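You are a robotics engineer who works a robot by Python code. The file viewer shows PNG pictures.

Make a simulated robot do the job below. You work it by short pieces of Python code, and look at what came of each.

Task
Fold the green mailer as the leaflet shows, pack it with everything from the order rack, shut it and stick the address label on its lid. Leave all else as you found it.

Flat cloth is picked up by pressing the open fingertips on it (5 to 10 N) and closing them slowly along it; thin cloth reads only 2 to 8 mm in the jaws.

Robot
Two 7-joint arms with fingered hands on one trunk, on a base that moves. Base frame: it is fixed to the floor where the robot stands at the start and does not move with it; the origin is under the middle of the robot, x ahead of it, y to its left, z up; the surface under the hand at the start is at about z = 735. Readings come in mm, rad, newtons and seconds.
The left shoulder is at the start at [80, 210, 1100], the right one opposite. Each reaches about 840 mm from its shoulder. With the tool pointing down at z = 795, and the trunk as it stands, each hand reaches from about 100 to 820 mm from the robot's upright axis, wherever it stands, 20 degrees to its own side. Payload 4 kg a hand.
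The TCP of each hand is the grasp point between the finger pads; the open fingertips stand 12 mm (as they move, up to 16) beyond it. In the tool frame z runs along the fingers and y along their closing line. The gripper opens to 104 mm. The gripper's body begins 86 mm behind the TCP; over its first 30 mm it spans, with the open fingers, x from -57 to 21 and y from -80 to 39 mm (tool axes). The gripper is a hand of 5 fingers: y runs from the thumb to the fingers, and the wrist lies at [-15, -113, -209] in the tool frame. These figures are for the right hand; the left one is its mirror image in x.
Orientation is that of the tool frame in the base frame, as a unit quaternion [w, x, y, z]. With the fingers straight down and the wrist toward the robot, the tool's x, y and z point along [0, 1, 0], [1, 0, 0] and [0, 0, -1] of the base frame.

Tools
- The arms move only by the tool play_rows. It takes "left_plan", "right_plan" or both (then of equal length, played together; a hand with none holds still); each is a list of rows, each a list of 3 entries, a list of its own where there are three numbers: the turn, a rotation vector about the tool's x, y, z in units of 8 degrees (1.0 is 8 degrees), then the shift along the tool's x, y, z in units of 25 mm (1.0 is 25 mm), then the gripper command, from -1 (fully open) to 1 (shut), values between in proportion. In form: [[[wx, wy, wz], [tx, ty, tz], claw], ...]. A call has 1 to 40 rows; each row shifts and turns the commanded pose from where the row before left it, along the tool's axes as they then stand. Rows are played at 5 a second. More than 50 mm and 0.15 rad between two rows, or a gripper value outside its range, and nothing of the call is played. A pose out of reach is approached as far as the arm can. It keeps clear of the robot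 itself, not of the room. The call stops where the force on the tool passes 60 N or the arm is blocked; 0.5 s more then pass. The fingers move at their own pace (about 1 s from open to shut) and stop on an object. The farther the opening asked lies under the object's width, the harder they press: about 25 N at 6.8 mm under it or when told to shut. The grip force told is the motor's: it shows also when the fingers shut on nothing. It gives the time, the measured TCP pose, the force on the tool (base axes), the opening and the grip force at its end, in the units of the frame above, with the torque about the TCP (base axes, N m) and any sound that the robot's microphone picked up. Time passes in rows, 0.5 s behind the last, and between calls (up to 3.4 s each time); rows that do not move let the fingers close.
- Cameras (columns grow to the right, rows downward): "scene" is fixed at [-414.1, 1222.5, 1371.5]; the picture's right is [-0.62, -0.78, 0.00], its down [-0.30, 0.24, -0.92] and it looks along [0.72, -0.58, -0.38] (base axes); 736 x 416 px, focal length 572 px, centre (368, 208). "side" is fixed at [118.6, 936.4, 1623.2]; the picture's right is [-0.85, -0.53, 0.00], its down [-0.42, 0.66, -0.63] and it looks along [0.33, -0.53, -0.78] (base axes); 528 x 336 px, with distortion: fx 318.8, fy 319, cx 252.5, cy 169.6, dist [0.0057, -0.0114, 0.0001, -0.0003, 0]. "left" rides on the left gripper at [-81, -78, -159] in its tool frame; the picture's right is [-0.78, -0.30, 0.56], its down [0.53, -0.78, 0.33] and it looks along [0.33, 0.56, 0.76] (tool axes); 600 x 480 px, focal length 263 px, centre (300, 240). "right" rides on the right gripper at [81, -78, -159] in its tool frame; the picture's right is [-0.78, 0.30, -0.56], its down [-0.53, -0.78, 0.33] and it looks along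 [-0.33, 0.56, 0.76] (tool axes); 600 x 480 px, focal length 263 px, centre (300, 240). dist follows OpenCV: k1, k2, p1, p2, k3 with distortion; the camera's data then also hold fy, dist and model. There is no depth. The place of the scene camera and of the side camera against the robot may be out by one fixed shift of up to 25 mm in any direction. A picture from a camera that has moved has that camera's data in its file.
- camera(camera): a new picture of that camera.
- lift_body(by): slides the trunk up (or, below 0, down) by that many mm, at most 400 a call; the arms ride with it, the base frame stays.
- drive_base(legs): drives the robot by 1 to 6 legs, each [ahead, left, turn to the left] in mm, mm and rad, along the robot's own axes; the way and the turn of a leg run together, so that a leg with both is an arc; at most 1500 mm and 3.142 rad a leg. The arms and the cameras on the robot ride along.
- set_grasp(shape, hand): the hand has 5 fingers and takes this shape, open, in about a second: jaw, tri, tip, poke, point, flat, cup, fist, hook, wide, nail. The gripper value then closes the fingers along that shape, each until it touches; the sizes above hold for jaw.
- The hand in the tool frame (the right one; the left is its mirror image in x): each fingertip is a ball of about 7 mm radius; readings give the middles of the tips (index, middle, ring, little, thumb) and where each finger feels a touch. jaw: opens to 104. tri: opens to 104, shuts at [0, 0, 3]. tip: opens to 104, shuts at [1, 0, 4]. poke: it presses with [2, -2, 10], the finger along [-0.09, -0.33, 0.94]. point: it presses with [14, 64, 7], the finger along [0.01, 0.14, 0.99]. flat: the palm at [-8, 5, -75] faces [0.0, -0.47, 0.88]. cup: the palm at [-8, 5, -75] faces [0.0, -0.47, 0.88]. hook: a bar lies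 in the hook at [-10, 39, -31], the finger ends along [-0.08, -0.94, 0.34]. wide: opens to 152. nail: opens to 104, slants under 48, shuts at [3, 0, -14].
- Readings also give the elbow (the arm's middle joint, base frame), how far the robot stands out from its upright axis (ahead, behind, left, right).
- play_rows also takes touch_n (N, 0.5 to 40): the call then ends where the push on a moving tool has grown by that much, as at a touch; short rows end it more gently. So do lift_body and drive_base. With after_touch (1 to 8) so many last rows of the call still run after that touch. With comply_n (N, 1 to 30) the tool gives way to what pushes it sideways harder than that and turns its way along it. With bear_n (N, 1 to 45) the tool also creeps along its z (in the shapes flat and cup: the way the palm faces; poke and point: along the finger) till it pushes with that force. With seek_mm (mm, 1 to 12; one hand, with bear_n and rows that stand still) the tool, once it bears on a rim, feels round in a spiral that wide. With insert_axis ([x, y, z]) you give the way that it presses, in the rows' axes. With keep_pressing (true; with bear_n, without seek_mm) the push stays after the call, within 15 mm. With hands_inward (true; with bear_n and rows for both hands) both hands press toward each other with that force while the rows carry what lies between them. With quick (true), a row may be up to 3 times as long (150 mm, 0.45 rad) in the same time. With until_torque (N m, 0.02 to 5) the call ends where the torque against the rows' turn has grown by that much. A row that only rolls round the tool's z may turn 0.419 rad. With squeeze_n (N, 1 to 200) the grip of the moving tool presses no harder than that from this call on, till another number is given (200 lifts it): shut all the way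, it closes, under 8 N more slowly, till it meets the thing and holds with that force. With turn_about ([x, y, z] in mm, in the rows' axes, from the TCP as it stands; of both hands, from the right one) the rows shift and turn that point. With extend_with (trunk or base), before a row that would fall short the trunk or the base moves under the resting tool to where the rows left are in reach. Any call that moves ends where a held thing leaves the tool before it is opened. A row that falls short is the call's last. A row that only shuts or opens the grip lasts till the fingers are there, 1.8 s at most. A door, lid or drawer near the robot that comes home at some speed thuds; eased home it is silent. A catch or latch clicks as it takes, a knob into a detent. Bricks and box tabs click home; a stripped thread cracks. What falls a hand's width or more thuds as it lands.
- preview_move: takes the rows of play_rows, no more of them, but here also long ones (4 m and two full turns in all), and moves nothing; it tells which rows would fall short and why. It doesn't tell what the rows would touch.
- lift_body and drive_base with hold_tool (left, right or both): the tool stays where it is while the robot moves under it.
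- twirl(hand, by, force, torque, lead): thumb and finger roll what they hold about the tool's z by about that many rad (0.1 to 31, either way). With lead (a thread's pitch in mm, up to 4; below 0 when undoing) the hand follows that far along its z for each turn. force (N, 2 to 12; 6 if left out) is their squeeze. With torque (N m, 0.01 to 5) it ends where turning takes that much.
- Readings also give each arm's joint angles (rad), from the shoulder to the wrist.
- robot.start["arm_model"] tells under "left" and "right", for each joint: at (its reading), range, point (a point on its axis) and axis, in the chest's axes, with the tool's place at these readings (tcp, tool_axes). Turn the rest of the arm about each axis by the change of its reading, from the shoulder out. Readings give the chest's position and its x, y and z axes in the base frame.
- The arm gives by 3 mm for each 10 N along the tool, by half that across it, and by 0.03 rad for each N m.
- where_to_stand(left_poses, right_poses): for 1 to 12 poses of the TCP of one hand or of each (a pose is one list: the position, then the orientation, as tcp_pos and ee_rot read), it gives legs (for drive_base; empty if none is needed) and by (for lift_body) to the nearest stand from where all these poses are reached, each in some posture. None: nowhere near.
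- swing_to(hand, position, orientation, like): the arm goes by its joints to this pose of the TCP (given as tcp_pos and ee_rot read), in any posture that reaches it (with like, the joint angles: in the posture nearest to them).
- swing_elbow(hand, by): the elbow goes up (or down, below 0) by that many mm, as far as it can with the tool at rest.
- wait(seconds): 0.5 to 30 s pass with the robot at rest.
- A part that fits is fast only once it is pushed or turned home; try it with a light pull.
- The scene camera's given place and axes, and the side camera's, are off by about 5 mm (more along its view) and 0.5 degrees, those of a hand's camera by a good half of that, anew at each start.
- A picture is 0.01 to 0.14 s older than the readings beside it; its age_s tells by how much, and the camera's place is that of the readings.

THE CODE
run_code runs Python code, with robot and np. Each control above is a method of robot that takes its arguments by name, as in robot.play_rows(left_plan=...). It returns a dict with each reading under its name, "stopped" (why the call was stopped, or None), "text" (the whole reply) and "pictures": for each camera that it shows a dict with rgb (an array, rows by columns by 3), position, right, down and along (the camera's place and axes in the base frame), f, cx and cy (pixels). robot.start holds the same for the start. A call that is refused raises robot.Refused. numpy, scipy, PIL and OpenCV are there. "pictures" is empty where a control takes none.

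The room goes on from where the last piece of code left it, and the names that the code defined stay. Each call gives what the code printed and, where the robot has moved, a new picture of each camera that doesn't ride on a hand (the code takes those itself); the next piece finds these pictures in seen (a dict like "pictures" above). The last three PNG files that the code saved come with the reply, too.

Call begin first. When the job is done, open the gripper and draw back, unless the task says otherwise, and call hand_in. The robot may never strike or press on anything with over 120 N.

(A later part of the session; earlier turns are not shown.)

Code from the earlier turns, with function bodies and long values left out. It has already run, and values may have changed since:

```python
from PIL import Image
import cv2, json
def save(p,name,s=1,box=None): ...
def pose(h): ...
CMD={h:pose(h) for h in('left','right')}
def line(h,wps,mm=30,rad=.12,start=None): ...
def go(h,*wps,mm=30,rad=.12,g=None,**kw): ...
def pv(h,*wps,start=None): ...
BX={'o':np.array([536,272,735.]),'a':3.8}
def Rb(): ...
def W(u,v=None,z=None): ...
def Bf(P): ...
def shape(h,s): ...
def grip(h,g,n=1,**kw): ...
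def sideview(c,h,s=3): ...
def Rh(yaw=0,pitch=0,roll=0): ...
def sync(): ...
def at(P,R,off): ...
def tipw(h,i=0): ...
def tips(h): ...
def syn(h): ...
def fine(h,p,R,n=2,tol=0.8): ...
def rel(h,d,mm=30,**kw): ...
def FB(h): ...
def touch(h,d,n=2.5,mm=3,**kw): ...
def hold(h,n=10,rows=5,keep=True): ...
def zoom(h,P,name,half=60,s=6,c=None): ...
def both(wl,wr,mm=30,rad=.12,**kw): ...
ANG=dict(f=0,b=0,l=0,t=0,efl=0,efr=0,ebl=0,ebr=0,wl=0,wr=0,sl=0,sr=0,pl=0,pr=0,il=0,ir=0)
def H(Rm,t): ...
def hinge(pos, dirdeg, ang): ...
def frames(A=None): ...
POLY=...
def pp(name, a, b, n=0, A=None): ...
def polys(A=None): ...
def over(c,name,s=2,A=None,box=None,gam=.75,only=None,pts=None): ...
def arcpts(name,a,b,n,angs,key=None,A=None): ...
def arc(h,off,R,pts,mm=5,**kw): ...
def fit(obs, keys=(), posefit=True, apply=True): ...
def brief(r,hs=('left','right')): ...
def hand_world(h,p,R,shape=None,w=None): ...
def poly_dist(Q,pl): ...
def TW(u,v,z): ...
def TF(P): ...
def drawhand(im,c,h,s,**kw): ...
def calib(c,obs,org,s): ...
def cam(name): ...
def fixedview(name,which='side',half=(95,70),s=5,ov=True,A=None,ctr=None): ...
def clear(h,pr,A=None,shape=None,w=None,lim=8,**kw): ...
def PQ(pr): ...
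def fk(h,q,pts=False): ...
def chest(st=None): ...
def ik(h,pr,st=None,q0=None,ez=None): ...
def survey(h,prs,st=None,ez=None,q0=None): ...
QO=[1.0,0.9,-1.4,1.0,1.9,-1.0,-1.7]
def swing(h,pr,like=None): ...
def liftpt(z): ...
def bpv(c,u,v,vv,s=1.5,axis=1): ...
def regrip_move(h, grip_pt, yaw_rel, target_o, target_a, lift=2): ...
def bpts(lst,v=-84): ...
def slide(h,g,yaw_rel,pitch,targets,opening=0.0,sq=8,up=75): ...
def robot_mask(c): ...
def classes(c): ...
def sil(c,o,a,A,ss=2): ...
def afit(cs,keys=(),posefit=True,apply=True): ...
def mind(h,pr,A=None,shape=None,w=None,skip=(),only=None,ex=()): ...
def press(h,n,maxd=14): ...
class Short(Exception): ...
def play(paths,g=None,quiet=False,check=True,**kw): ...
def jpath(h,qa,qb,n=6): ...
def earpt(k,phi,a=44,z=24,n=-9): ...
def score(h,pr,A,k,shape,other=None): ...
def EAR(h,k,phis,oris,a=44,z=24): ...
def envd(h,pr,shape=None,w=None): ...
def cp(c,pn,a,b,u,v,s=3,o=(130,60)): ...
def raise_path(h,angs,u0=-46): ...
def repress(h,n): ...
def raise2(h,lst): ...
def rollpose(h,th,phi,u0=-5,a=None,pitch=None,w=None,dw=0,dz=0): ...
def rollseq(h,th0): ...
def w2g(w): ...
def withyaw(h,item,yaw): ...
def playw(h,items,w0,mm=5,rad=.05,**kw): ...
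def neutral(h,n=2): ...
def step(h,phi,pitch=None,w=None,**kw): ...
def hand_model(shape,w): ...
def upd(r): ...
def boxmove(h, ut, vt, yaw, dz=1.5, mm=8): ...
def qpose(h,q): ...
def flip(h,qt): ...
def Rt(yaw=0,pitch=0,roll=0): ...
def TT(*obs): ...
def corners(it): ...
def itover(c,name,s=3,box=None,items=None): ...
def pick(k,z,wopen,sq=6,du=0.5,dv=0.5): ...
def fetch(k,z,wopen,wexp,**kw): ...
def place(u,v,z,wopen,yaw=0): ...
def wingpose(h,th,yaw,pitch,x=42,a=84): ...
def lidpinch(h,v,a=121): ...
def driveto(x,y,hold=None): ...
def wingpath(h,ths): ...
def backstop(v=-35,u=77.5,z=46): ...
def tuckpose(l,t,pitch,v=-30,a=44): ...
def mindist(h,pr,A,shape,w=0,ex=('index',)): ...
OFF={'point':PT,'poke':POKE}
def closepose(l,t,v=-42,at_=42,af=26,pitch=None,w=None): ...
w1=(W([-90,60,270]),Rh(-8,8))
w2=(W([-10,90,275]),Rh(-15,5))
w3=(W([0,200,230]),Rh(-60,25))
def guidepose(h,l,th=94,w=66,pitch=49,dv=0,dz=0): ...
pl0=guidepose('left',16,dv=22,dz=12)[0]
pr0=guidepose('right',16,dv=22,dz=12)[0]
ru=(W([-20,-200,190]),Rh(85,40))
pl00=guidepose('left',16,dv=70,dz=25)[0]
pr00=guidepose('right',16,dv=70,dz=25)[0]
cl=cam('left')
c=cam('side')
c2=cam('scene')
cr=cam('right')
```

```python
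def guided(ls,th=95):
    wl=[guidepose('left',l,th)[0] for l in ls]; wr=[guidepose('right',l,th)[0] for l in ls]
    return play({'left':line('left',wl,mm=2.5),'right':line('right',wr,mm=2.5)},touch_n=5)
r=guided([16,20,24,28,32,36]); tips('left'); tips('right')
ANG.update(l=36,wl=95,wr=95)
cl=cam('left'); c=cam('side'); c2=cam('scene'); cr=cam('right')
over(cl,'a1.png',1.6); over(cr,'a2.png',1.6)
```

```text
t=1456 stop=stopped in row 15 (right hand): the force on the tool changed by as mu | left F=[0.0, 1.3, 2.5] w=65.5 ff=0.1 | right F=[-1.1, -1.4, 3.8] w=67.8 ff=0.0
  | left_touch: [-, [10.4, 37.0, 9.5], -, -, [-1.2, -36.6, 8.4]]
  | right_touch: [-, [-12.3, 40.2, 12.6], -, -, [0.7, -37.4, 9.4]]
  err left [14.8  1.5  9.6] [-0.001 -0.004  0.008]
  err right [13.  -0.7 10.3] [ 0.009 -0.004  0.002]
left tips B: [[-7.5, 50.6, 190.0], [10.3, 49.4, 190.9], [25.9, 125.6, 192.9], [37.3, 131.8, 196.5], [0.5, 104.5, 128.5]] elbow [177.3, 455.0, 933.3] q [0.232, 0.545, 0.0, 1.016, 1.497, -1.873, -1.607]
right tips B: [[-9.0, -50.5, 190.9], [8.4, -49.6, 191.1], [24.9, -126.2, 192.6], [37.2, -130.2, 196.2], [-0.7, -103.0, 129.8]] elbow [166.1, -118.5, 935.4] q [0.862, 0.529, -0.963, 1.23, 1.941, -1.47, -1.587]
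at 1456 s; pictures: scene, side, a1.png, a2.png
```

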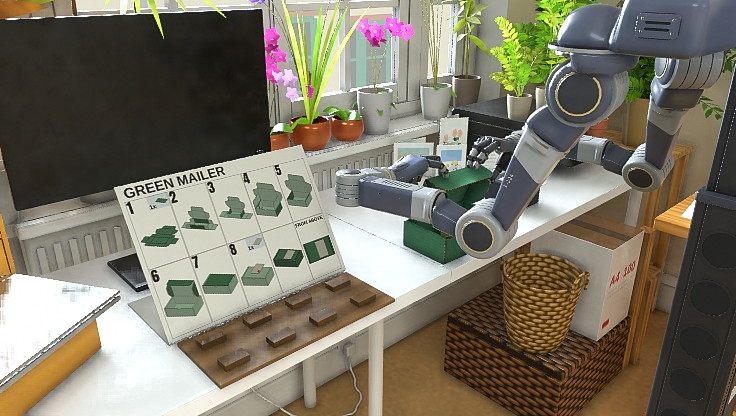

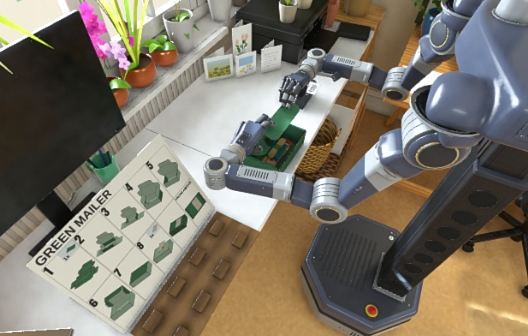

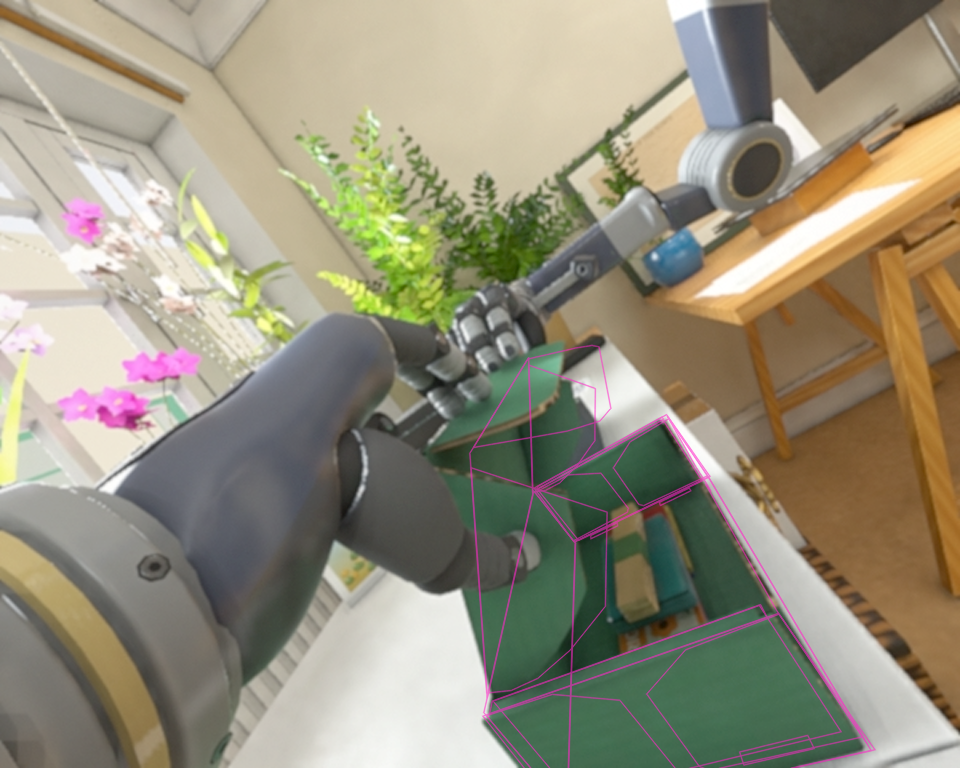

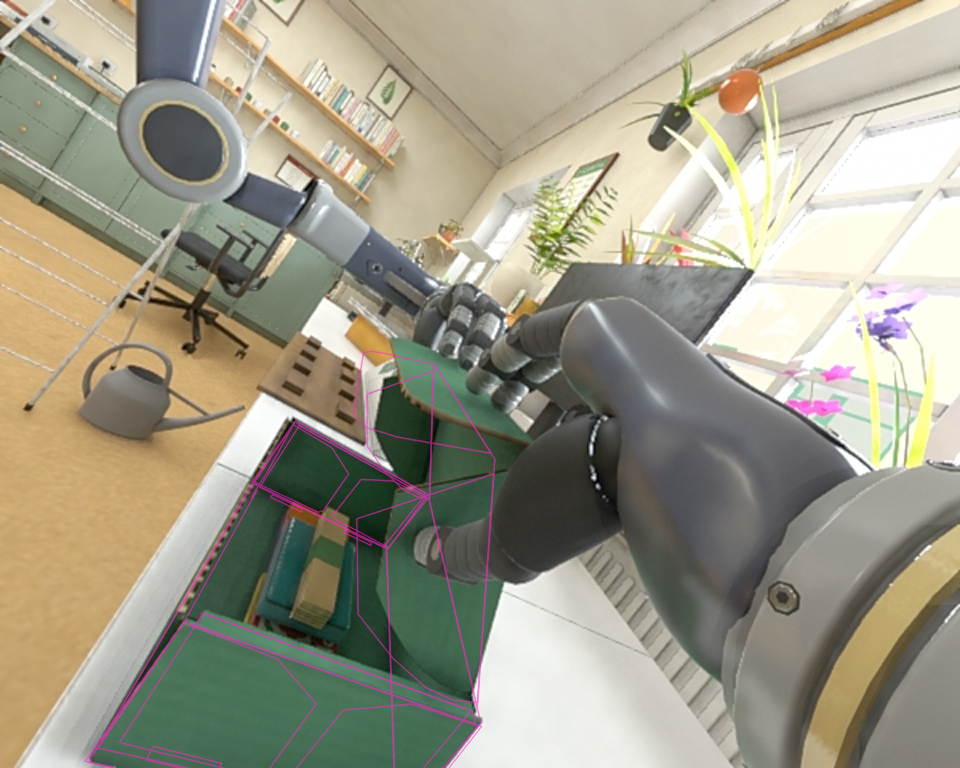

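```python
def zg(c,name,s,box,gam=.55):
    im=cv2.resize(np.ascontiguousarray(c['rgb'][box[1]:box[3],box[0]:box[2]]),None,fx=s,fy=s,interpolation=cv2.INTER_CUBIC); Image.fromarray((255*(im/255.)**gam).astype(np.uint8)).save(name)
zg(cl,'a1.png',5,(260,270,460,470)); zg(cr,'a2.png',5,(150,270,350,470))
ANG.update(l=24,t=82,wl=97,wr=97)
afit([c,c2,cr,cl],['l','t','wl','wr'])
over(cr,'a3.png',3,None,(60,190,380,480))
```

```text
afit shift [ 1.5  0.  -0.4] {'l': 27.0, 't': 76.4, 'wl': 92.8, 'wr': 98.6} cost 6385->5714
box in table frame [-86.8 -31.3   0. ] yaw -0.2
at 1456 s; pictures: a1.png, a2.png, a3.png
```

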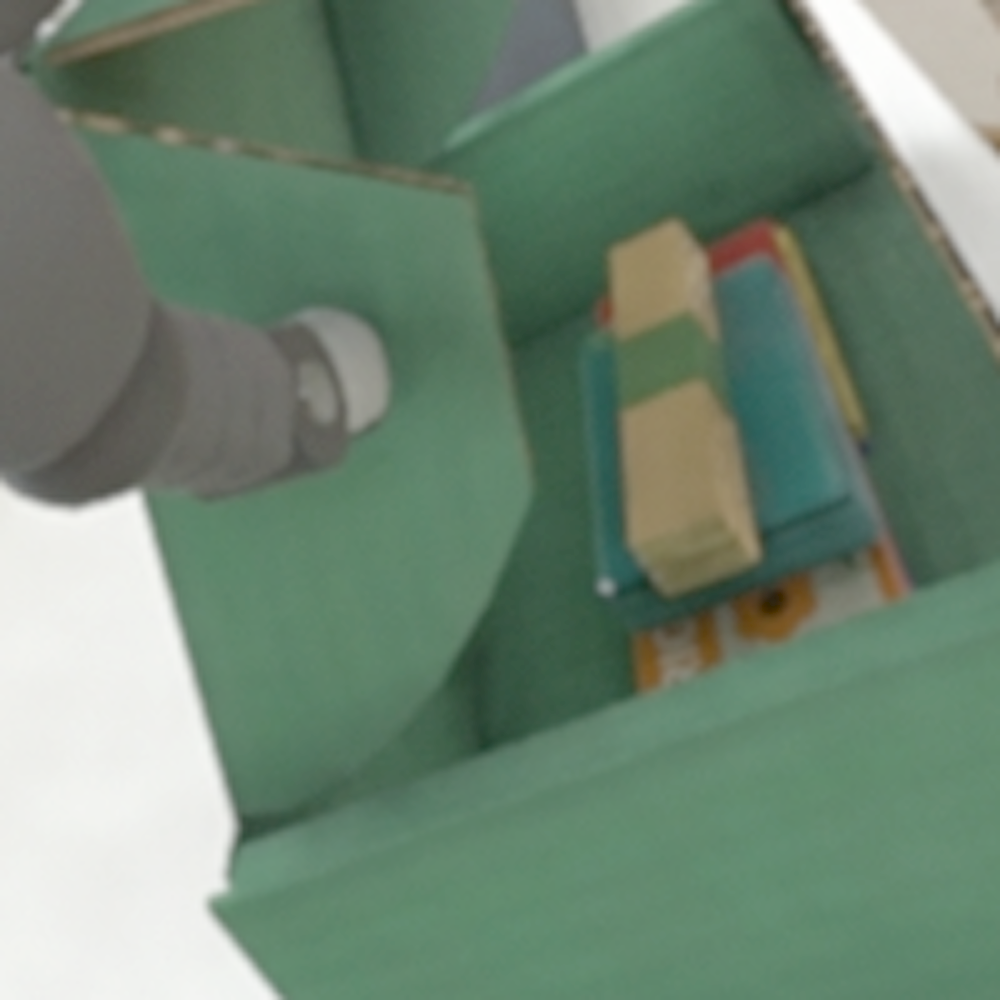

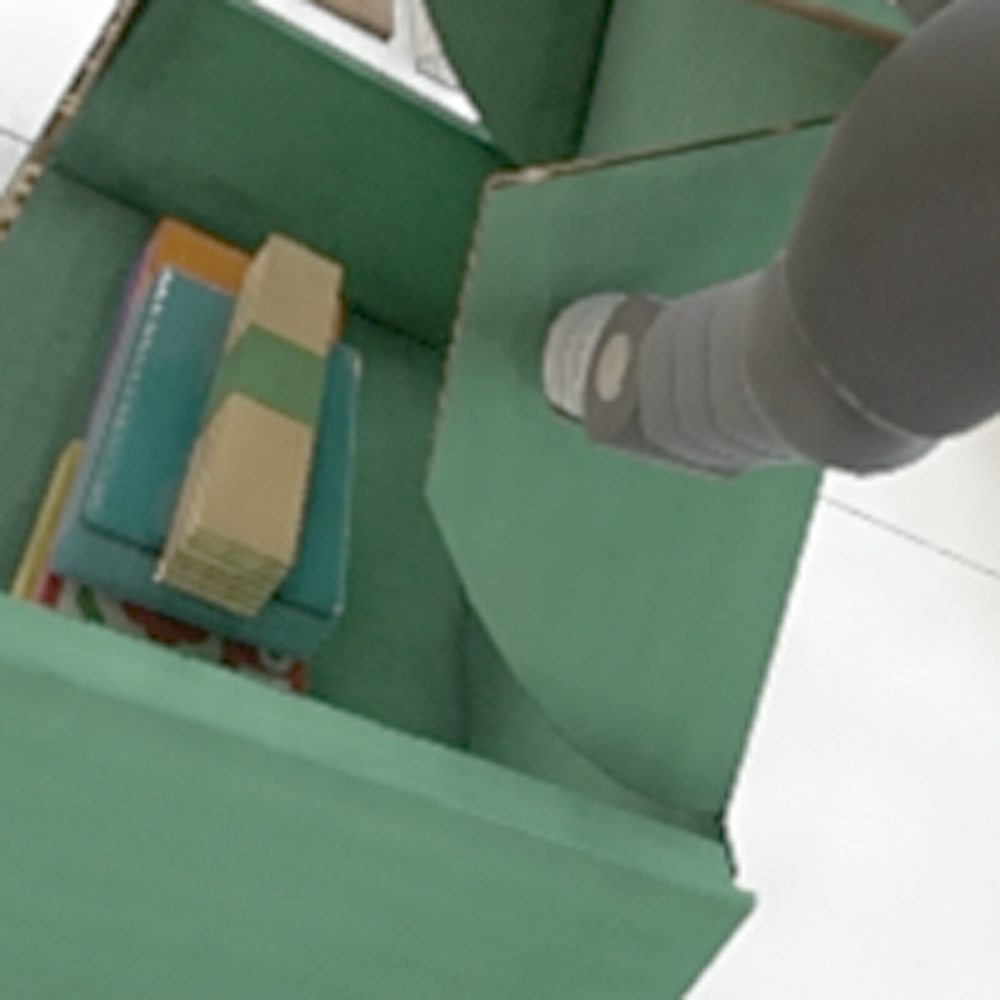

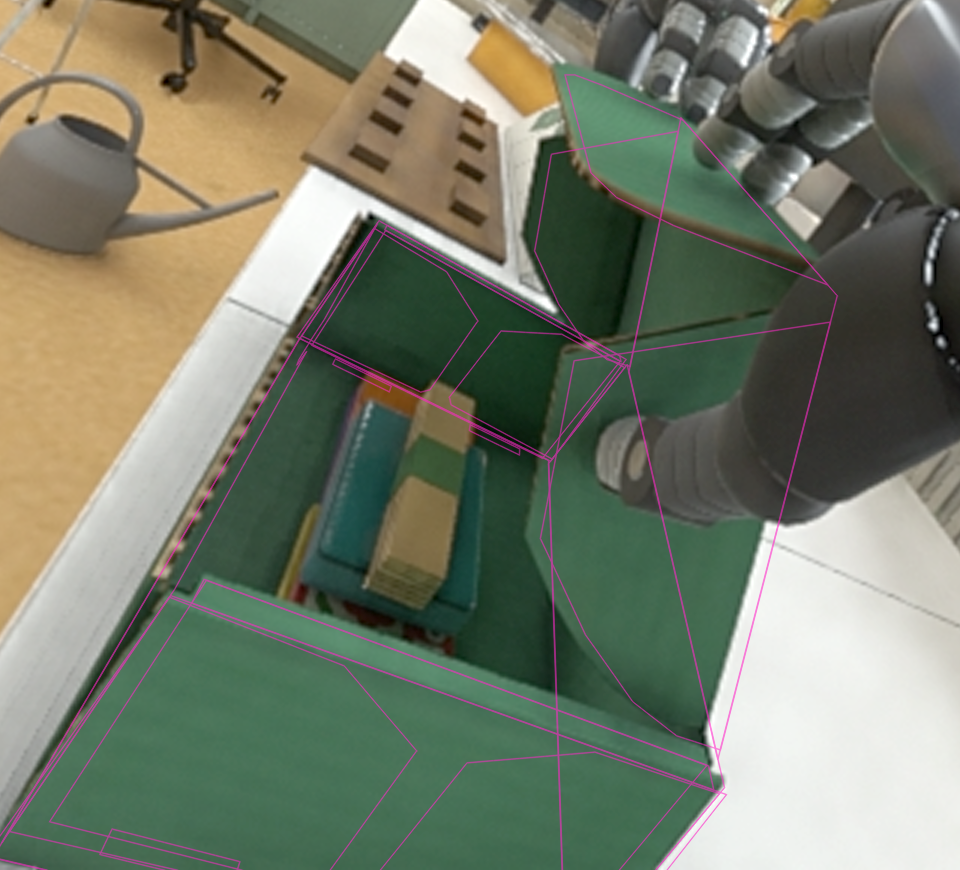

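```python
sync(); ANG['t']=78
for ls in ([30,33],[36,40]):
    r=guided(ls,96); print(np.round(Bf(tipw('left',1))),np.round(Bf(tipw('right',1))))
    if r['stopped']: break
ANG.update(l=39,wl=96,wr=96)
cl=cam('left'); c=cam('side'); c2=cam('scene'); cr=cam('right')
zg(cl,'a1.png',4,(240,220,480,470)); zg(cr,'a2.png',4,(130,220,370,470))
```

```text
t=1458 stop= | left F=[-0.4, 1.5, 4.8] w=65.2 ff=0.1 | right F=[-2.0, -0.6, 4.6] w=65.9 ff=0.8
  | left_touch: [-, [10.8, 39.7, 9.7], -, -, [0.6, -36.3, 7.9]]
  | right_touch: [-, [-10.0, 40.6, 10.1], -, -, [0.2, -37.2, 7.9]]
  err left [-2.2  2.1  1.7] [-0.008 -0.003  0.   ]
  err right [ 1.3 -1.  -0. ] [-0.004 -0.004  0.001]
[ -2.  50. 187.] [  1. -48. 186.]
t=1460 stop= | left F=[-2.0, 2.9, 5.0] w=64.2 ff=2.0 | right F=[-0.2, -0.8, 3.2] w=65.2 ff=1.0
  | left_touch: [[-4.8, 31.0, 7.3], [5.3, 41.0, 11.0], -, -, [0.9, -34.3, 8.2]]
  | right_touch: [-, [-8.5, 40.2, 9.3], -, -, [-0.2, -35.6, 7.3]]
  err left [-0.1 -2.8 -2.3] [ 0.006  0.003 -0.009]
  err right [-0.6 -0.5 -1.2] [-0.004  0.009 -0.008]
[-13.  44. 174.] [-12. -47. 175.]
at 1460 s; pictures: scene, side, a1.png, a2.png
```

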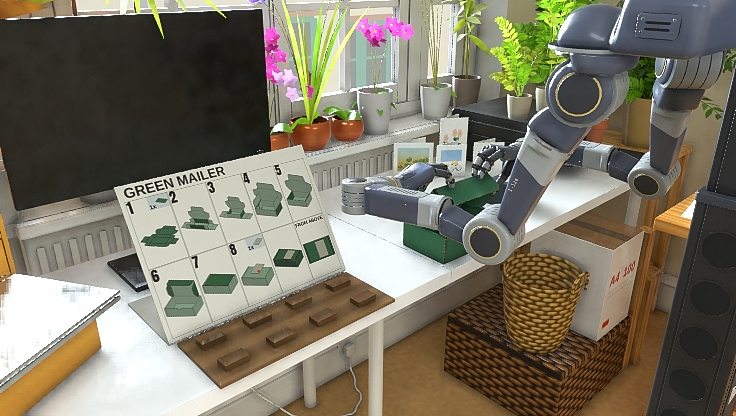

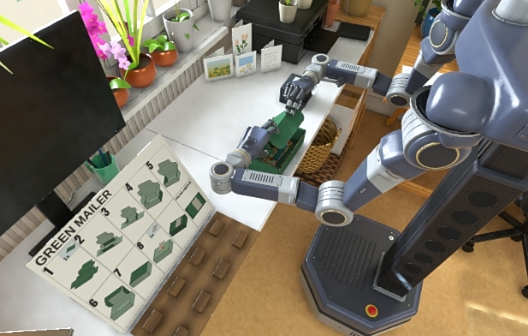

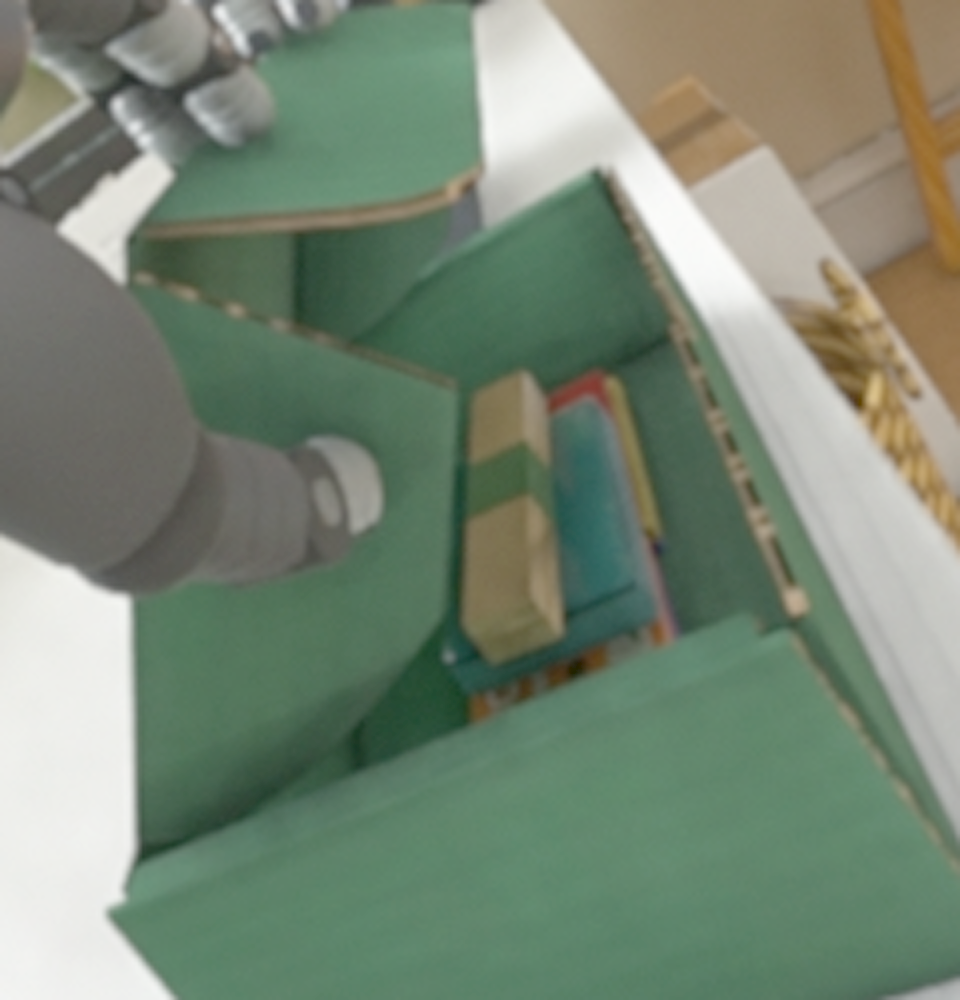

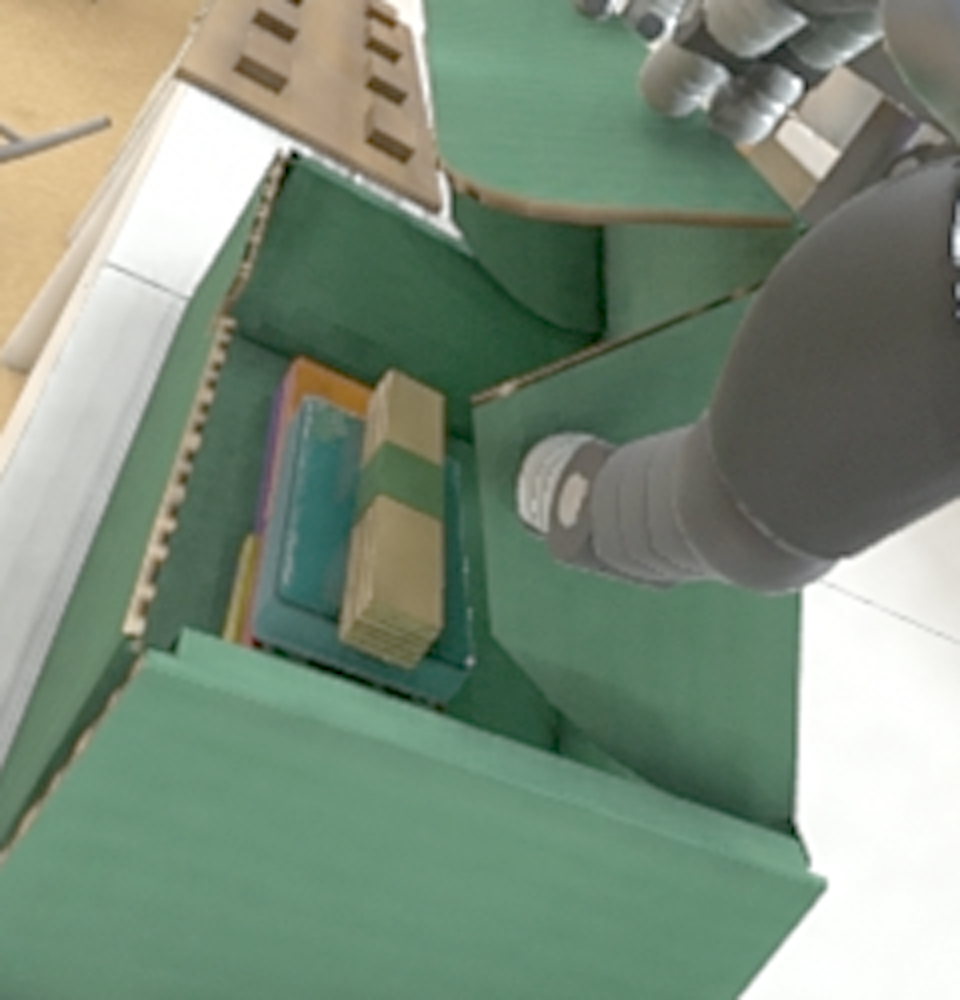

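```python
for ls in ([43,46],[49,53]):
    r=guided(ls,94); print(np.round(Bf(tipw('left',1))),np.round(Bf(tipw('right',1))))
    if r['stopped']: break
r=upd(robot.wait(seconds=1.5)); print(r['left_mean force'],r['right_mean force'])
ANG.update(l=52,wl=94,wr=94)
cl=cam('left'); c=cam('side'); c2=cam('scene'); cr=cam('right')
afit([c,c2,cr,cl],['l','t'])
zg(cl,'a1.png',4,(240,200,500,470)); over(cr,'a2.png',3,None,(60,170,380,480))
```

```text
t=1462 stop= | left F=[-0.6, 1.7, 0.9] w=62.4 ff=0.6 | right F=[0.3, -0.6, 1.4] w=64.8 ff=0.6
  | left_touch: [[-4.8, 31.0, 7.0], [5.2, 37.3, 12.0], -, -, [1.0, -35.1, 7.9]]
  | right_touch: [-, [-6.9, 39.9, 10.0], -, -, [0.2, -37.1, 8.2]]
  err left [-0.1 -0.6 -1.7] [ 0.001 -0.002  0.008]
  err right [ 0.6  0.8 -2.1] [-0.001 -0.003  0.004]
[-19.  49. 163.] [-20. -48. 165.]
t=1464 stop= | left F=[-1.2, 1.3, 1.7] w=62.7 ff=0.7 | right F=[0.8, -0.6, 0.9] w=64.7 ff=0.4
  | left_touch: [[-5.1, 32.9, 5.5], [4.9, 37.0, 11.5], -, -, [0.8, -34.3, 7.8]]
  | right_touch: [-, [-4.1, 39.2, 12.1], -, -, [0.4, -36.3, 8.1]]
  err left [ 1.2  0.2 -0.4] [ 0.001 -0.002 -0.002]
  err right [-0.3 -1.3  0.9] [ 0.001 -0.    -0.001]
[-26.  50. 151.] [-28. -51. 153.]
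[-1.78, 1.17, 1.59] [0.4, -0.76, 1.68]
afit shift [-0.4  0.   0.8] {'l': 53.2, 't': 73.8} cost 5609->5320
box in table frame [-87.1 -31.3   0. ] yaw 0.6
at 1465 s; pictures: scene, side, a1.png, a2.png
```

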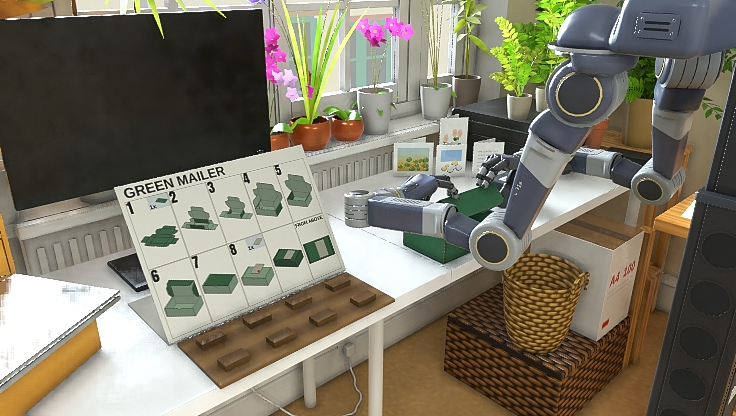

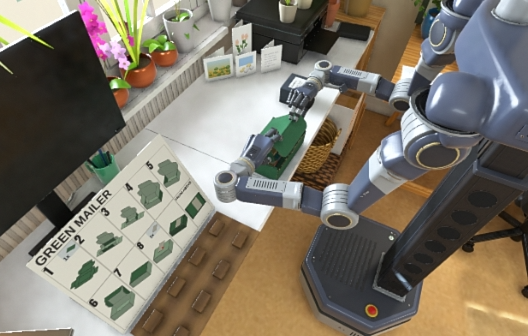

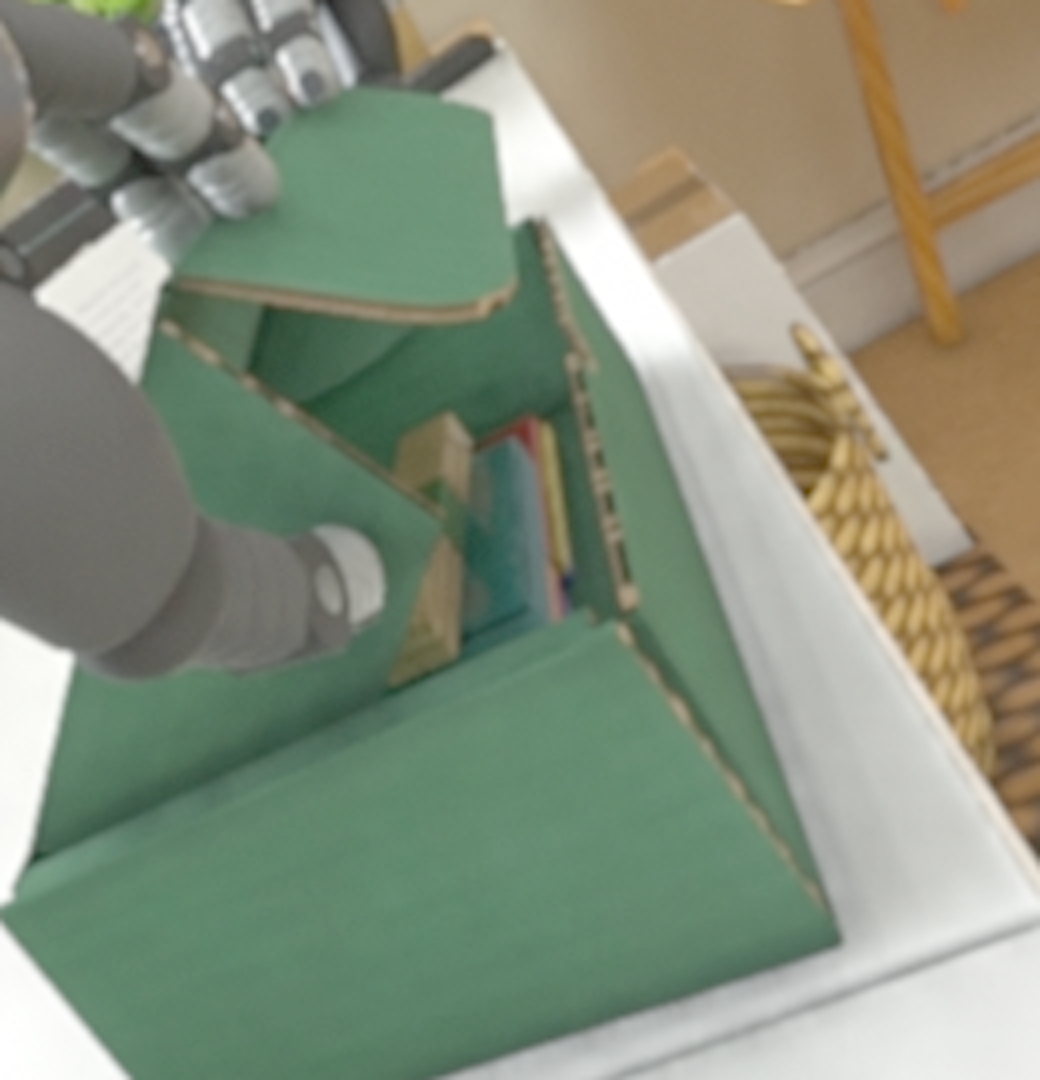

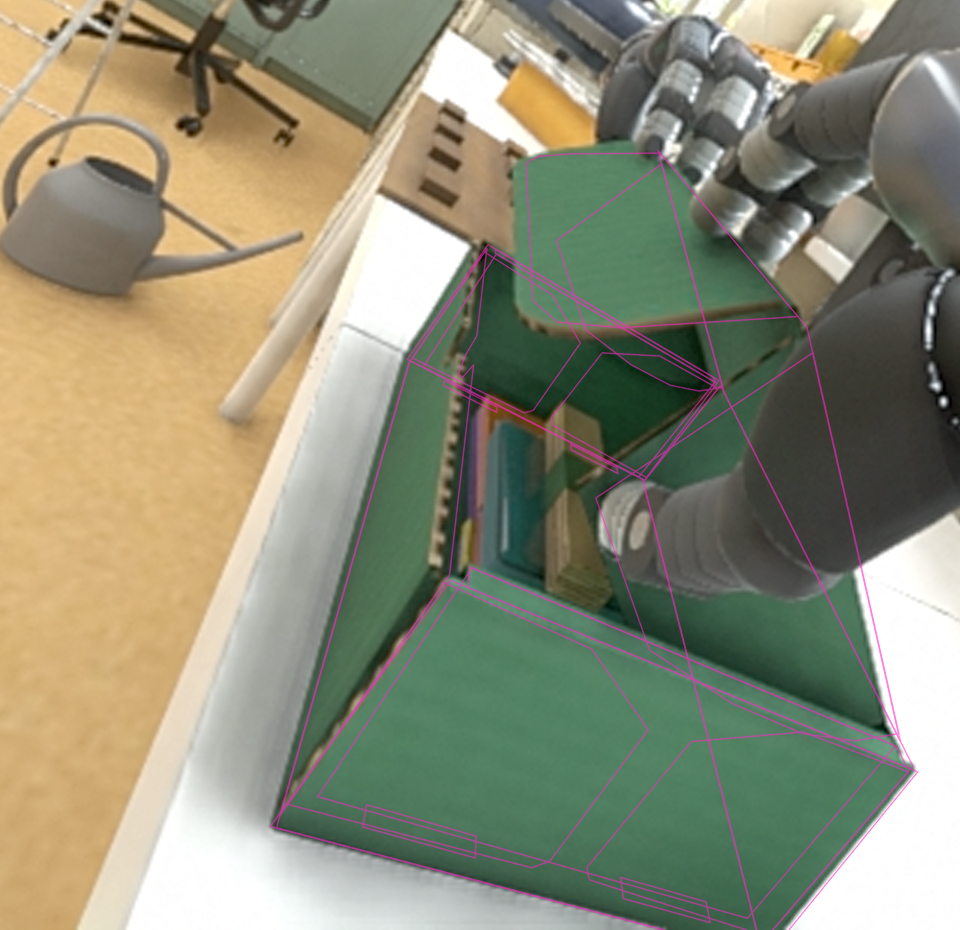

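```python
ANG.update(l=53,t=75,wl=89,wr=92)
syn('left'); rp=pose('right')
cp0,w0,A=closepose(53,76,v=22); print(w0,np.round(Bf(cp0[0])),clear('left',cp0,A,'tri',w0,lim=25,other=(*rp,'tri',65)))
pre=(cp0[0]-cp0[1][:,2]*30,cp0[1])
p,R=CMD['left']; o1=(p+Rb()@[0,22,14],R); o2=(p+Rb()@[-10,70,60],Rh(-75,38)); o3=(W([-55,85,200]),Rh(-30,18)); 
for x in (o1,o2,o3,pre): print(clear('left',x,None,'tri',60,lim=25,other=(*rp,'tri',65)))
pv('left',o1,o2,o3,pre,cp0,closepose(60,100,v=22)[0],closepose(72,100,v=22)[0])
for v in (0,15):
  for sh,y,p_,ro in [('point',80,5,12),('point',65,5,18),('poke',80,0,15),('poke',65,0,20),('point',50,0,20),('poke',90,5,10)]:
    pr=at(W([77.5,v,52]),Rh(y,p_,ro),OFF[sh]['right'])
    q,e,P=ik('right',pr,None,QO)
    print(sh,v,y,p_,ro,mindist('right',pr,{'l':53},sh),'sw %.0f e %.0f'%(np.linalg.norm(P[5]-P[1]),e),q.round(1),[s for s in clear('right',pr,None,sh,lim=25,other=(*cp0,'tri',50)).split() if s[0].isupper()])
```

```text
50.19558526519717 [-39.  22. 136.] l/middle:-2 t/thumb:-0
l/index:9 t/index:9 wl/thumb:17


l/middle:23 t/middle:24
16 every row is in reach
point 0 80 5 12 (0.7, 'l', 'index') sw 542 e 0 [ 0.4  1.1 -1.5  0.8  1.9 -1.1 -1.2] []
point 0 65 5 18 (-5.7, 'l', 'thumb') sw 514 e 0 [ 0.6  1.  -1.5  1.   1.9 -0.9 -0.9] []
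poke 0 80 0 15 (2.8, 'b', 'index') sw 559 e 0 [ 0.2  1.1 -1.4  0.6  1.9 -1.1 -1.1] []
poke 0 65 0 20 (6.1, 'l', 'index') sw 542 e 0 [ 0.3  1.1 -1.5  0.8  1.9 -1.  -0.8] []
point 0 50 0 20 (-9.1, 'l', 'thumb') sw 474 e 0 [ 0.7  1.  -1.6  1.2  1.6 -0.8 -0.4] []
poke 0 90 5 10 (0.1, 'b', 'index') sw 562 e 0 [ 0.2  1.1 -1.4  0.6  2.  -1.2 -1.3] []
point 15 80 5 12 (0.7, 'l', 'index') sw 543 e 0 [ 0.4  1.1 -1.5  0.8  1.9 -1.1 -1.2] []
point 15 65 5 18 (-5.7, 'l', 'thumb') sw 515 e 0 [ 0.5  1.  -1.5  1.   1.9 -0.9 -0.9] []
poke 15 80 0 15 (2.8, 'b', 'index') sw 562 e 0 [ 0.1  1.1 -1.4  0.6  1.9 -1.1 -1. ] []
poke 15 65 0 20 (6.1, 'l', 'index') sw 544 e 0 [ 0.3  1.1 -1.5  0.7  1.9 -1.  -0.8] []
point 15 50 0 20 (-9.1, 'l', 'thumb') sw 475 e 0 [ 0.6  1.  -1.6  1.2  1.5 -0.8 -0.3] []
poke 15 90 5 10 (0.1, 'b', 'index') sw 565 e 0 [ 0.1  1.1 -1.4  0.6  2.  -1.1 -1.3] []
at 1465 s; pictures: scene, side
```

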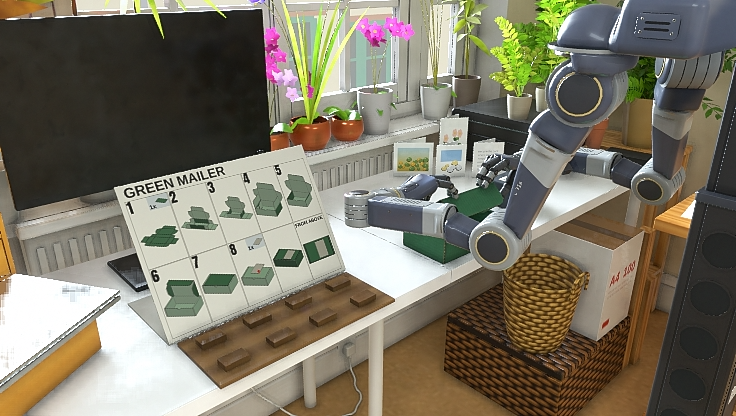

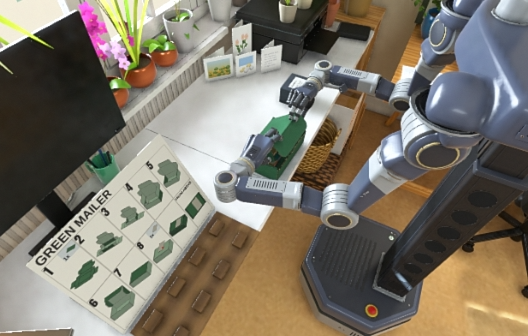

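```python
def tgo(h,*wps,**kw):
    for w in wps:
        for i in range(3):
            try: r=go(h,w,**kw); break
            except Short as e:
                if 'held thing' in str(e): syn(h); continue
                raise
    return r
tgo('left',o1,mm=4,quiet=True); tgo('left',o2,o3,mm=20,quiet=True)
grip('left',w2g(51),3)
go('left',pre,mm=15,quiet=True); fine('left',*pre)
cl=cam('left'); c=cam('side'); c2=cam('scene'); cr=cam('right')
afit([c,c2,cr,cl],['l','t'])
cp0,w0,A=closepose(ANG['l']+1,ANG['t']+1,v=22,w=51)
r=go('left',cp0,mm=2.5); tips('left'); print(FB('right'))
cr=cam('right'); over(cr,'a1.png',3,None,(60,170,380,480)); over(cl,'a2.png',1.6)
```

```text
afit shift [ 0.   1.5 -0.5] {'l': 53.4, 't': 73.1} cost 4444->4138
box in table frame [-87.  -29.8   0. ] yaw 0.0
t=1478 stop= | left F=[0.8, -0.5, 1.6] w=50.4 ff=0.0
  | left_touch: [[-9.2, 28.2, 8.5], [9.6, 27.5, 7.6], -, -, -]
  | right_touch: [-, [-3.7, 39.0, 11.3], -, -, [-0.2, -36.6, 8.4]]
  err left [-1.4  1.1 -0. ] [ 0.011  0.004 -0.001]
left tips B: [[-8.6, 13.5, 134.6], [-8.8, 32.6, 134.5], [-55.7, 47.7, 187.8], [-57.2, 59.7, 194.7], [-73.7, 23.6, 127.2]] elbow [63.7, 419.3, 896.2] q [-0.237, 0.113, -0.428, 1.974, -0.374, -1.408, 0.524]
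[-0.8 -1.2  0.3]
at 1478 s; pictures: scene, side, a1.png, a2.png
```

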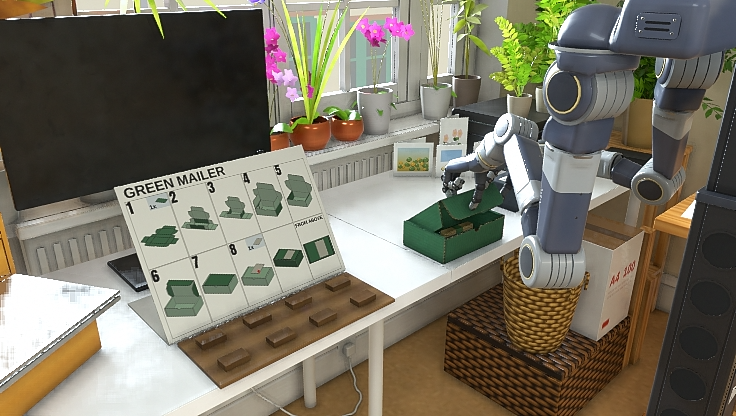

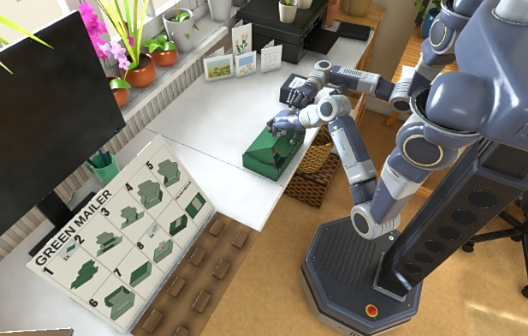

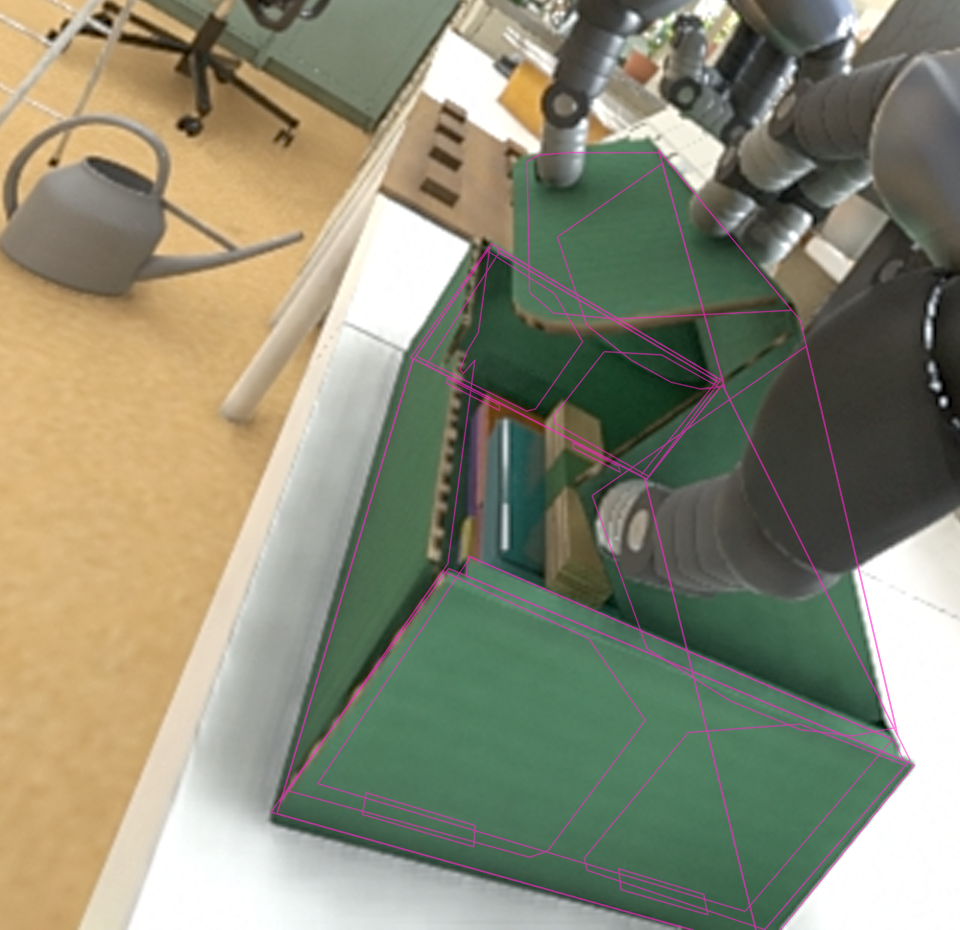

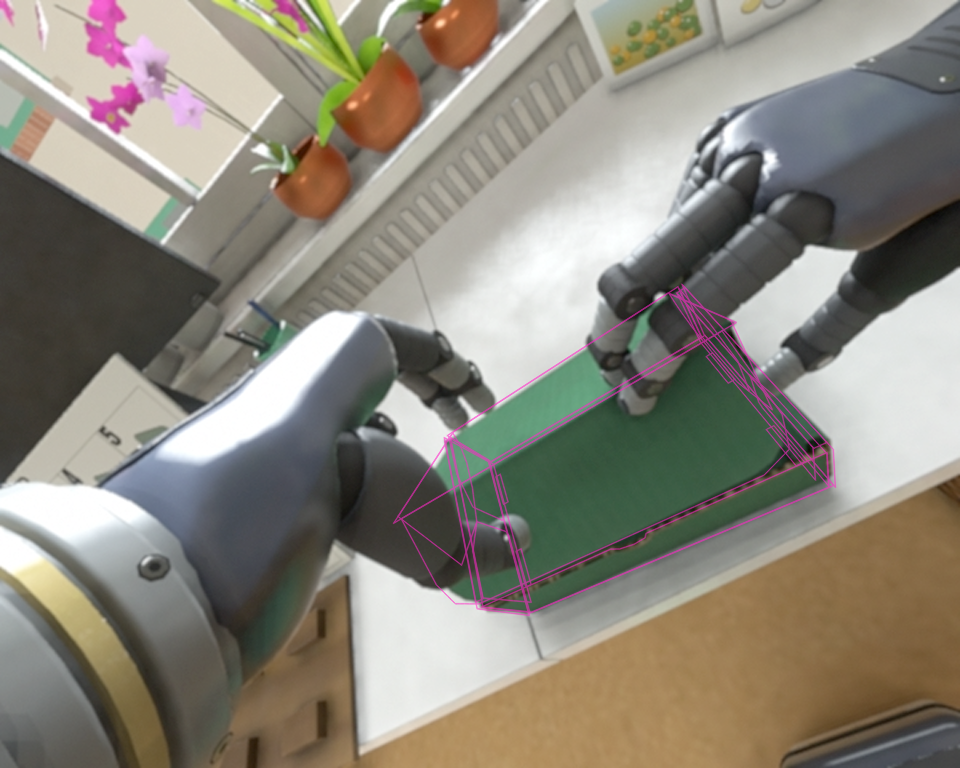

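```python
import inspect
print(brief.__doc__)
print(ANG,BX)
c1=cam('left');c2=cam('right');c3=cam('side')
save(c1,'a.png',1.5);save(c2,'b.png',1.5);save(c3,'c.png',2)
```

```text
None
{'f': 89, 'b': 88.0, 'l': 53.35, 't': 73.14999999999999, 'efl': 90, 'efr': 90, 'ebl': 90, 'ebr': 90, 'wl': 89, 'wr': 92, 'sl': 90, 'sr': 90, 'pl': 90, 'pr': 90, 'il': 90, 'ir': 90} {'o': array([452.63742878, 236.59324461, 736.        ]), 'a': np.float64(0.04999999999999993)}
at 1478 s; pictures: a.png, b.png, c.png
```

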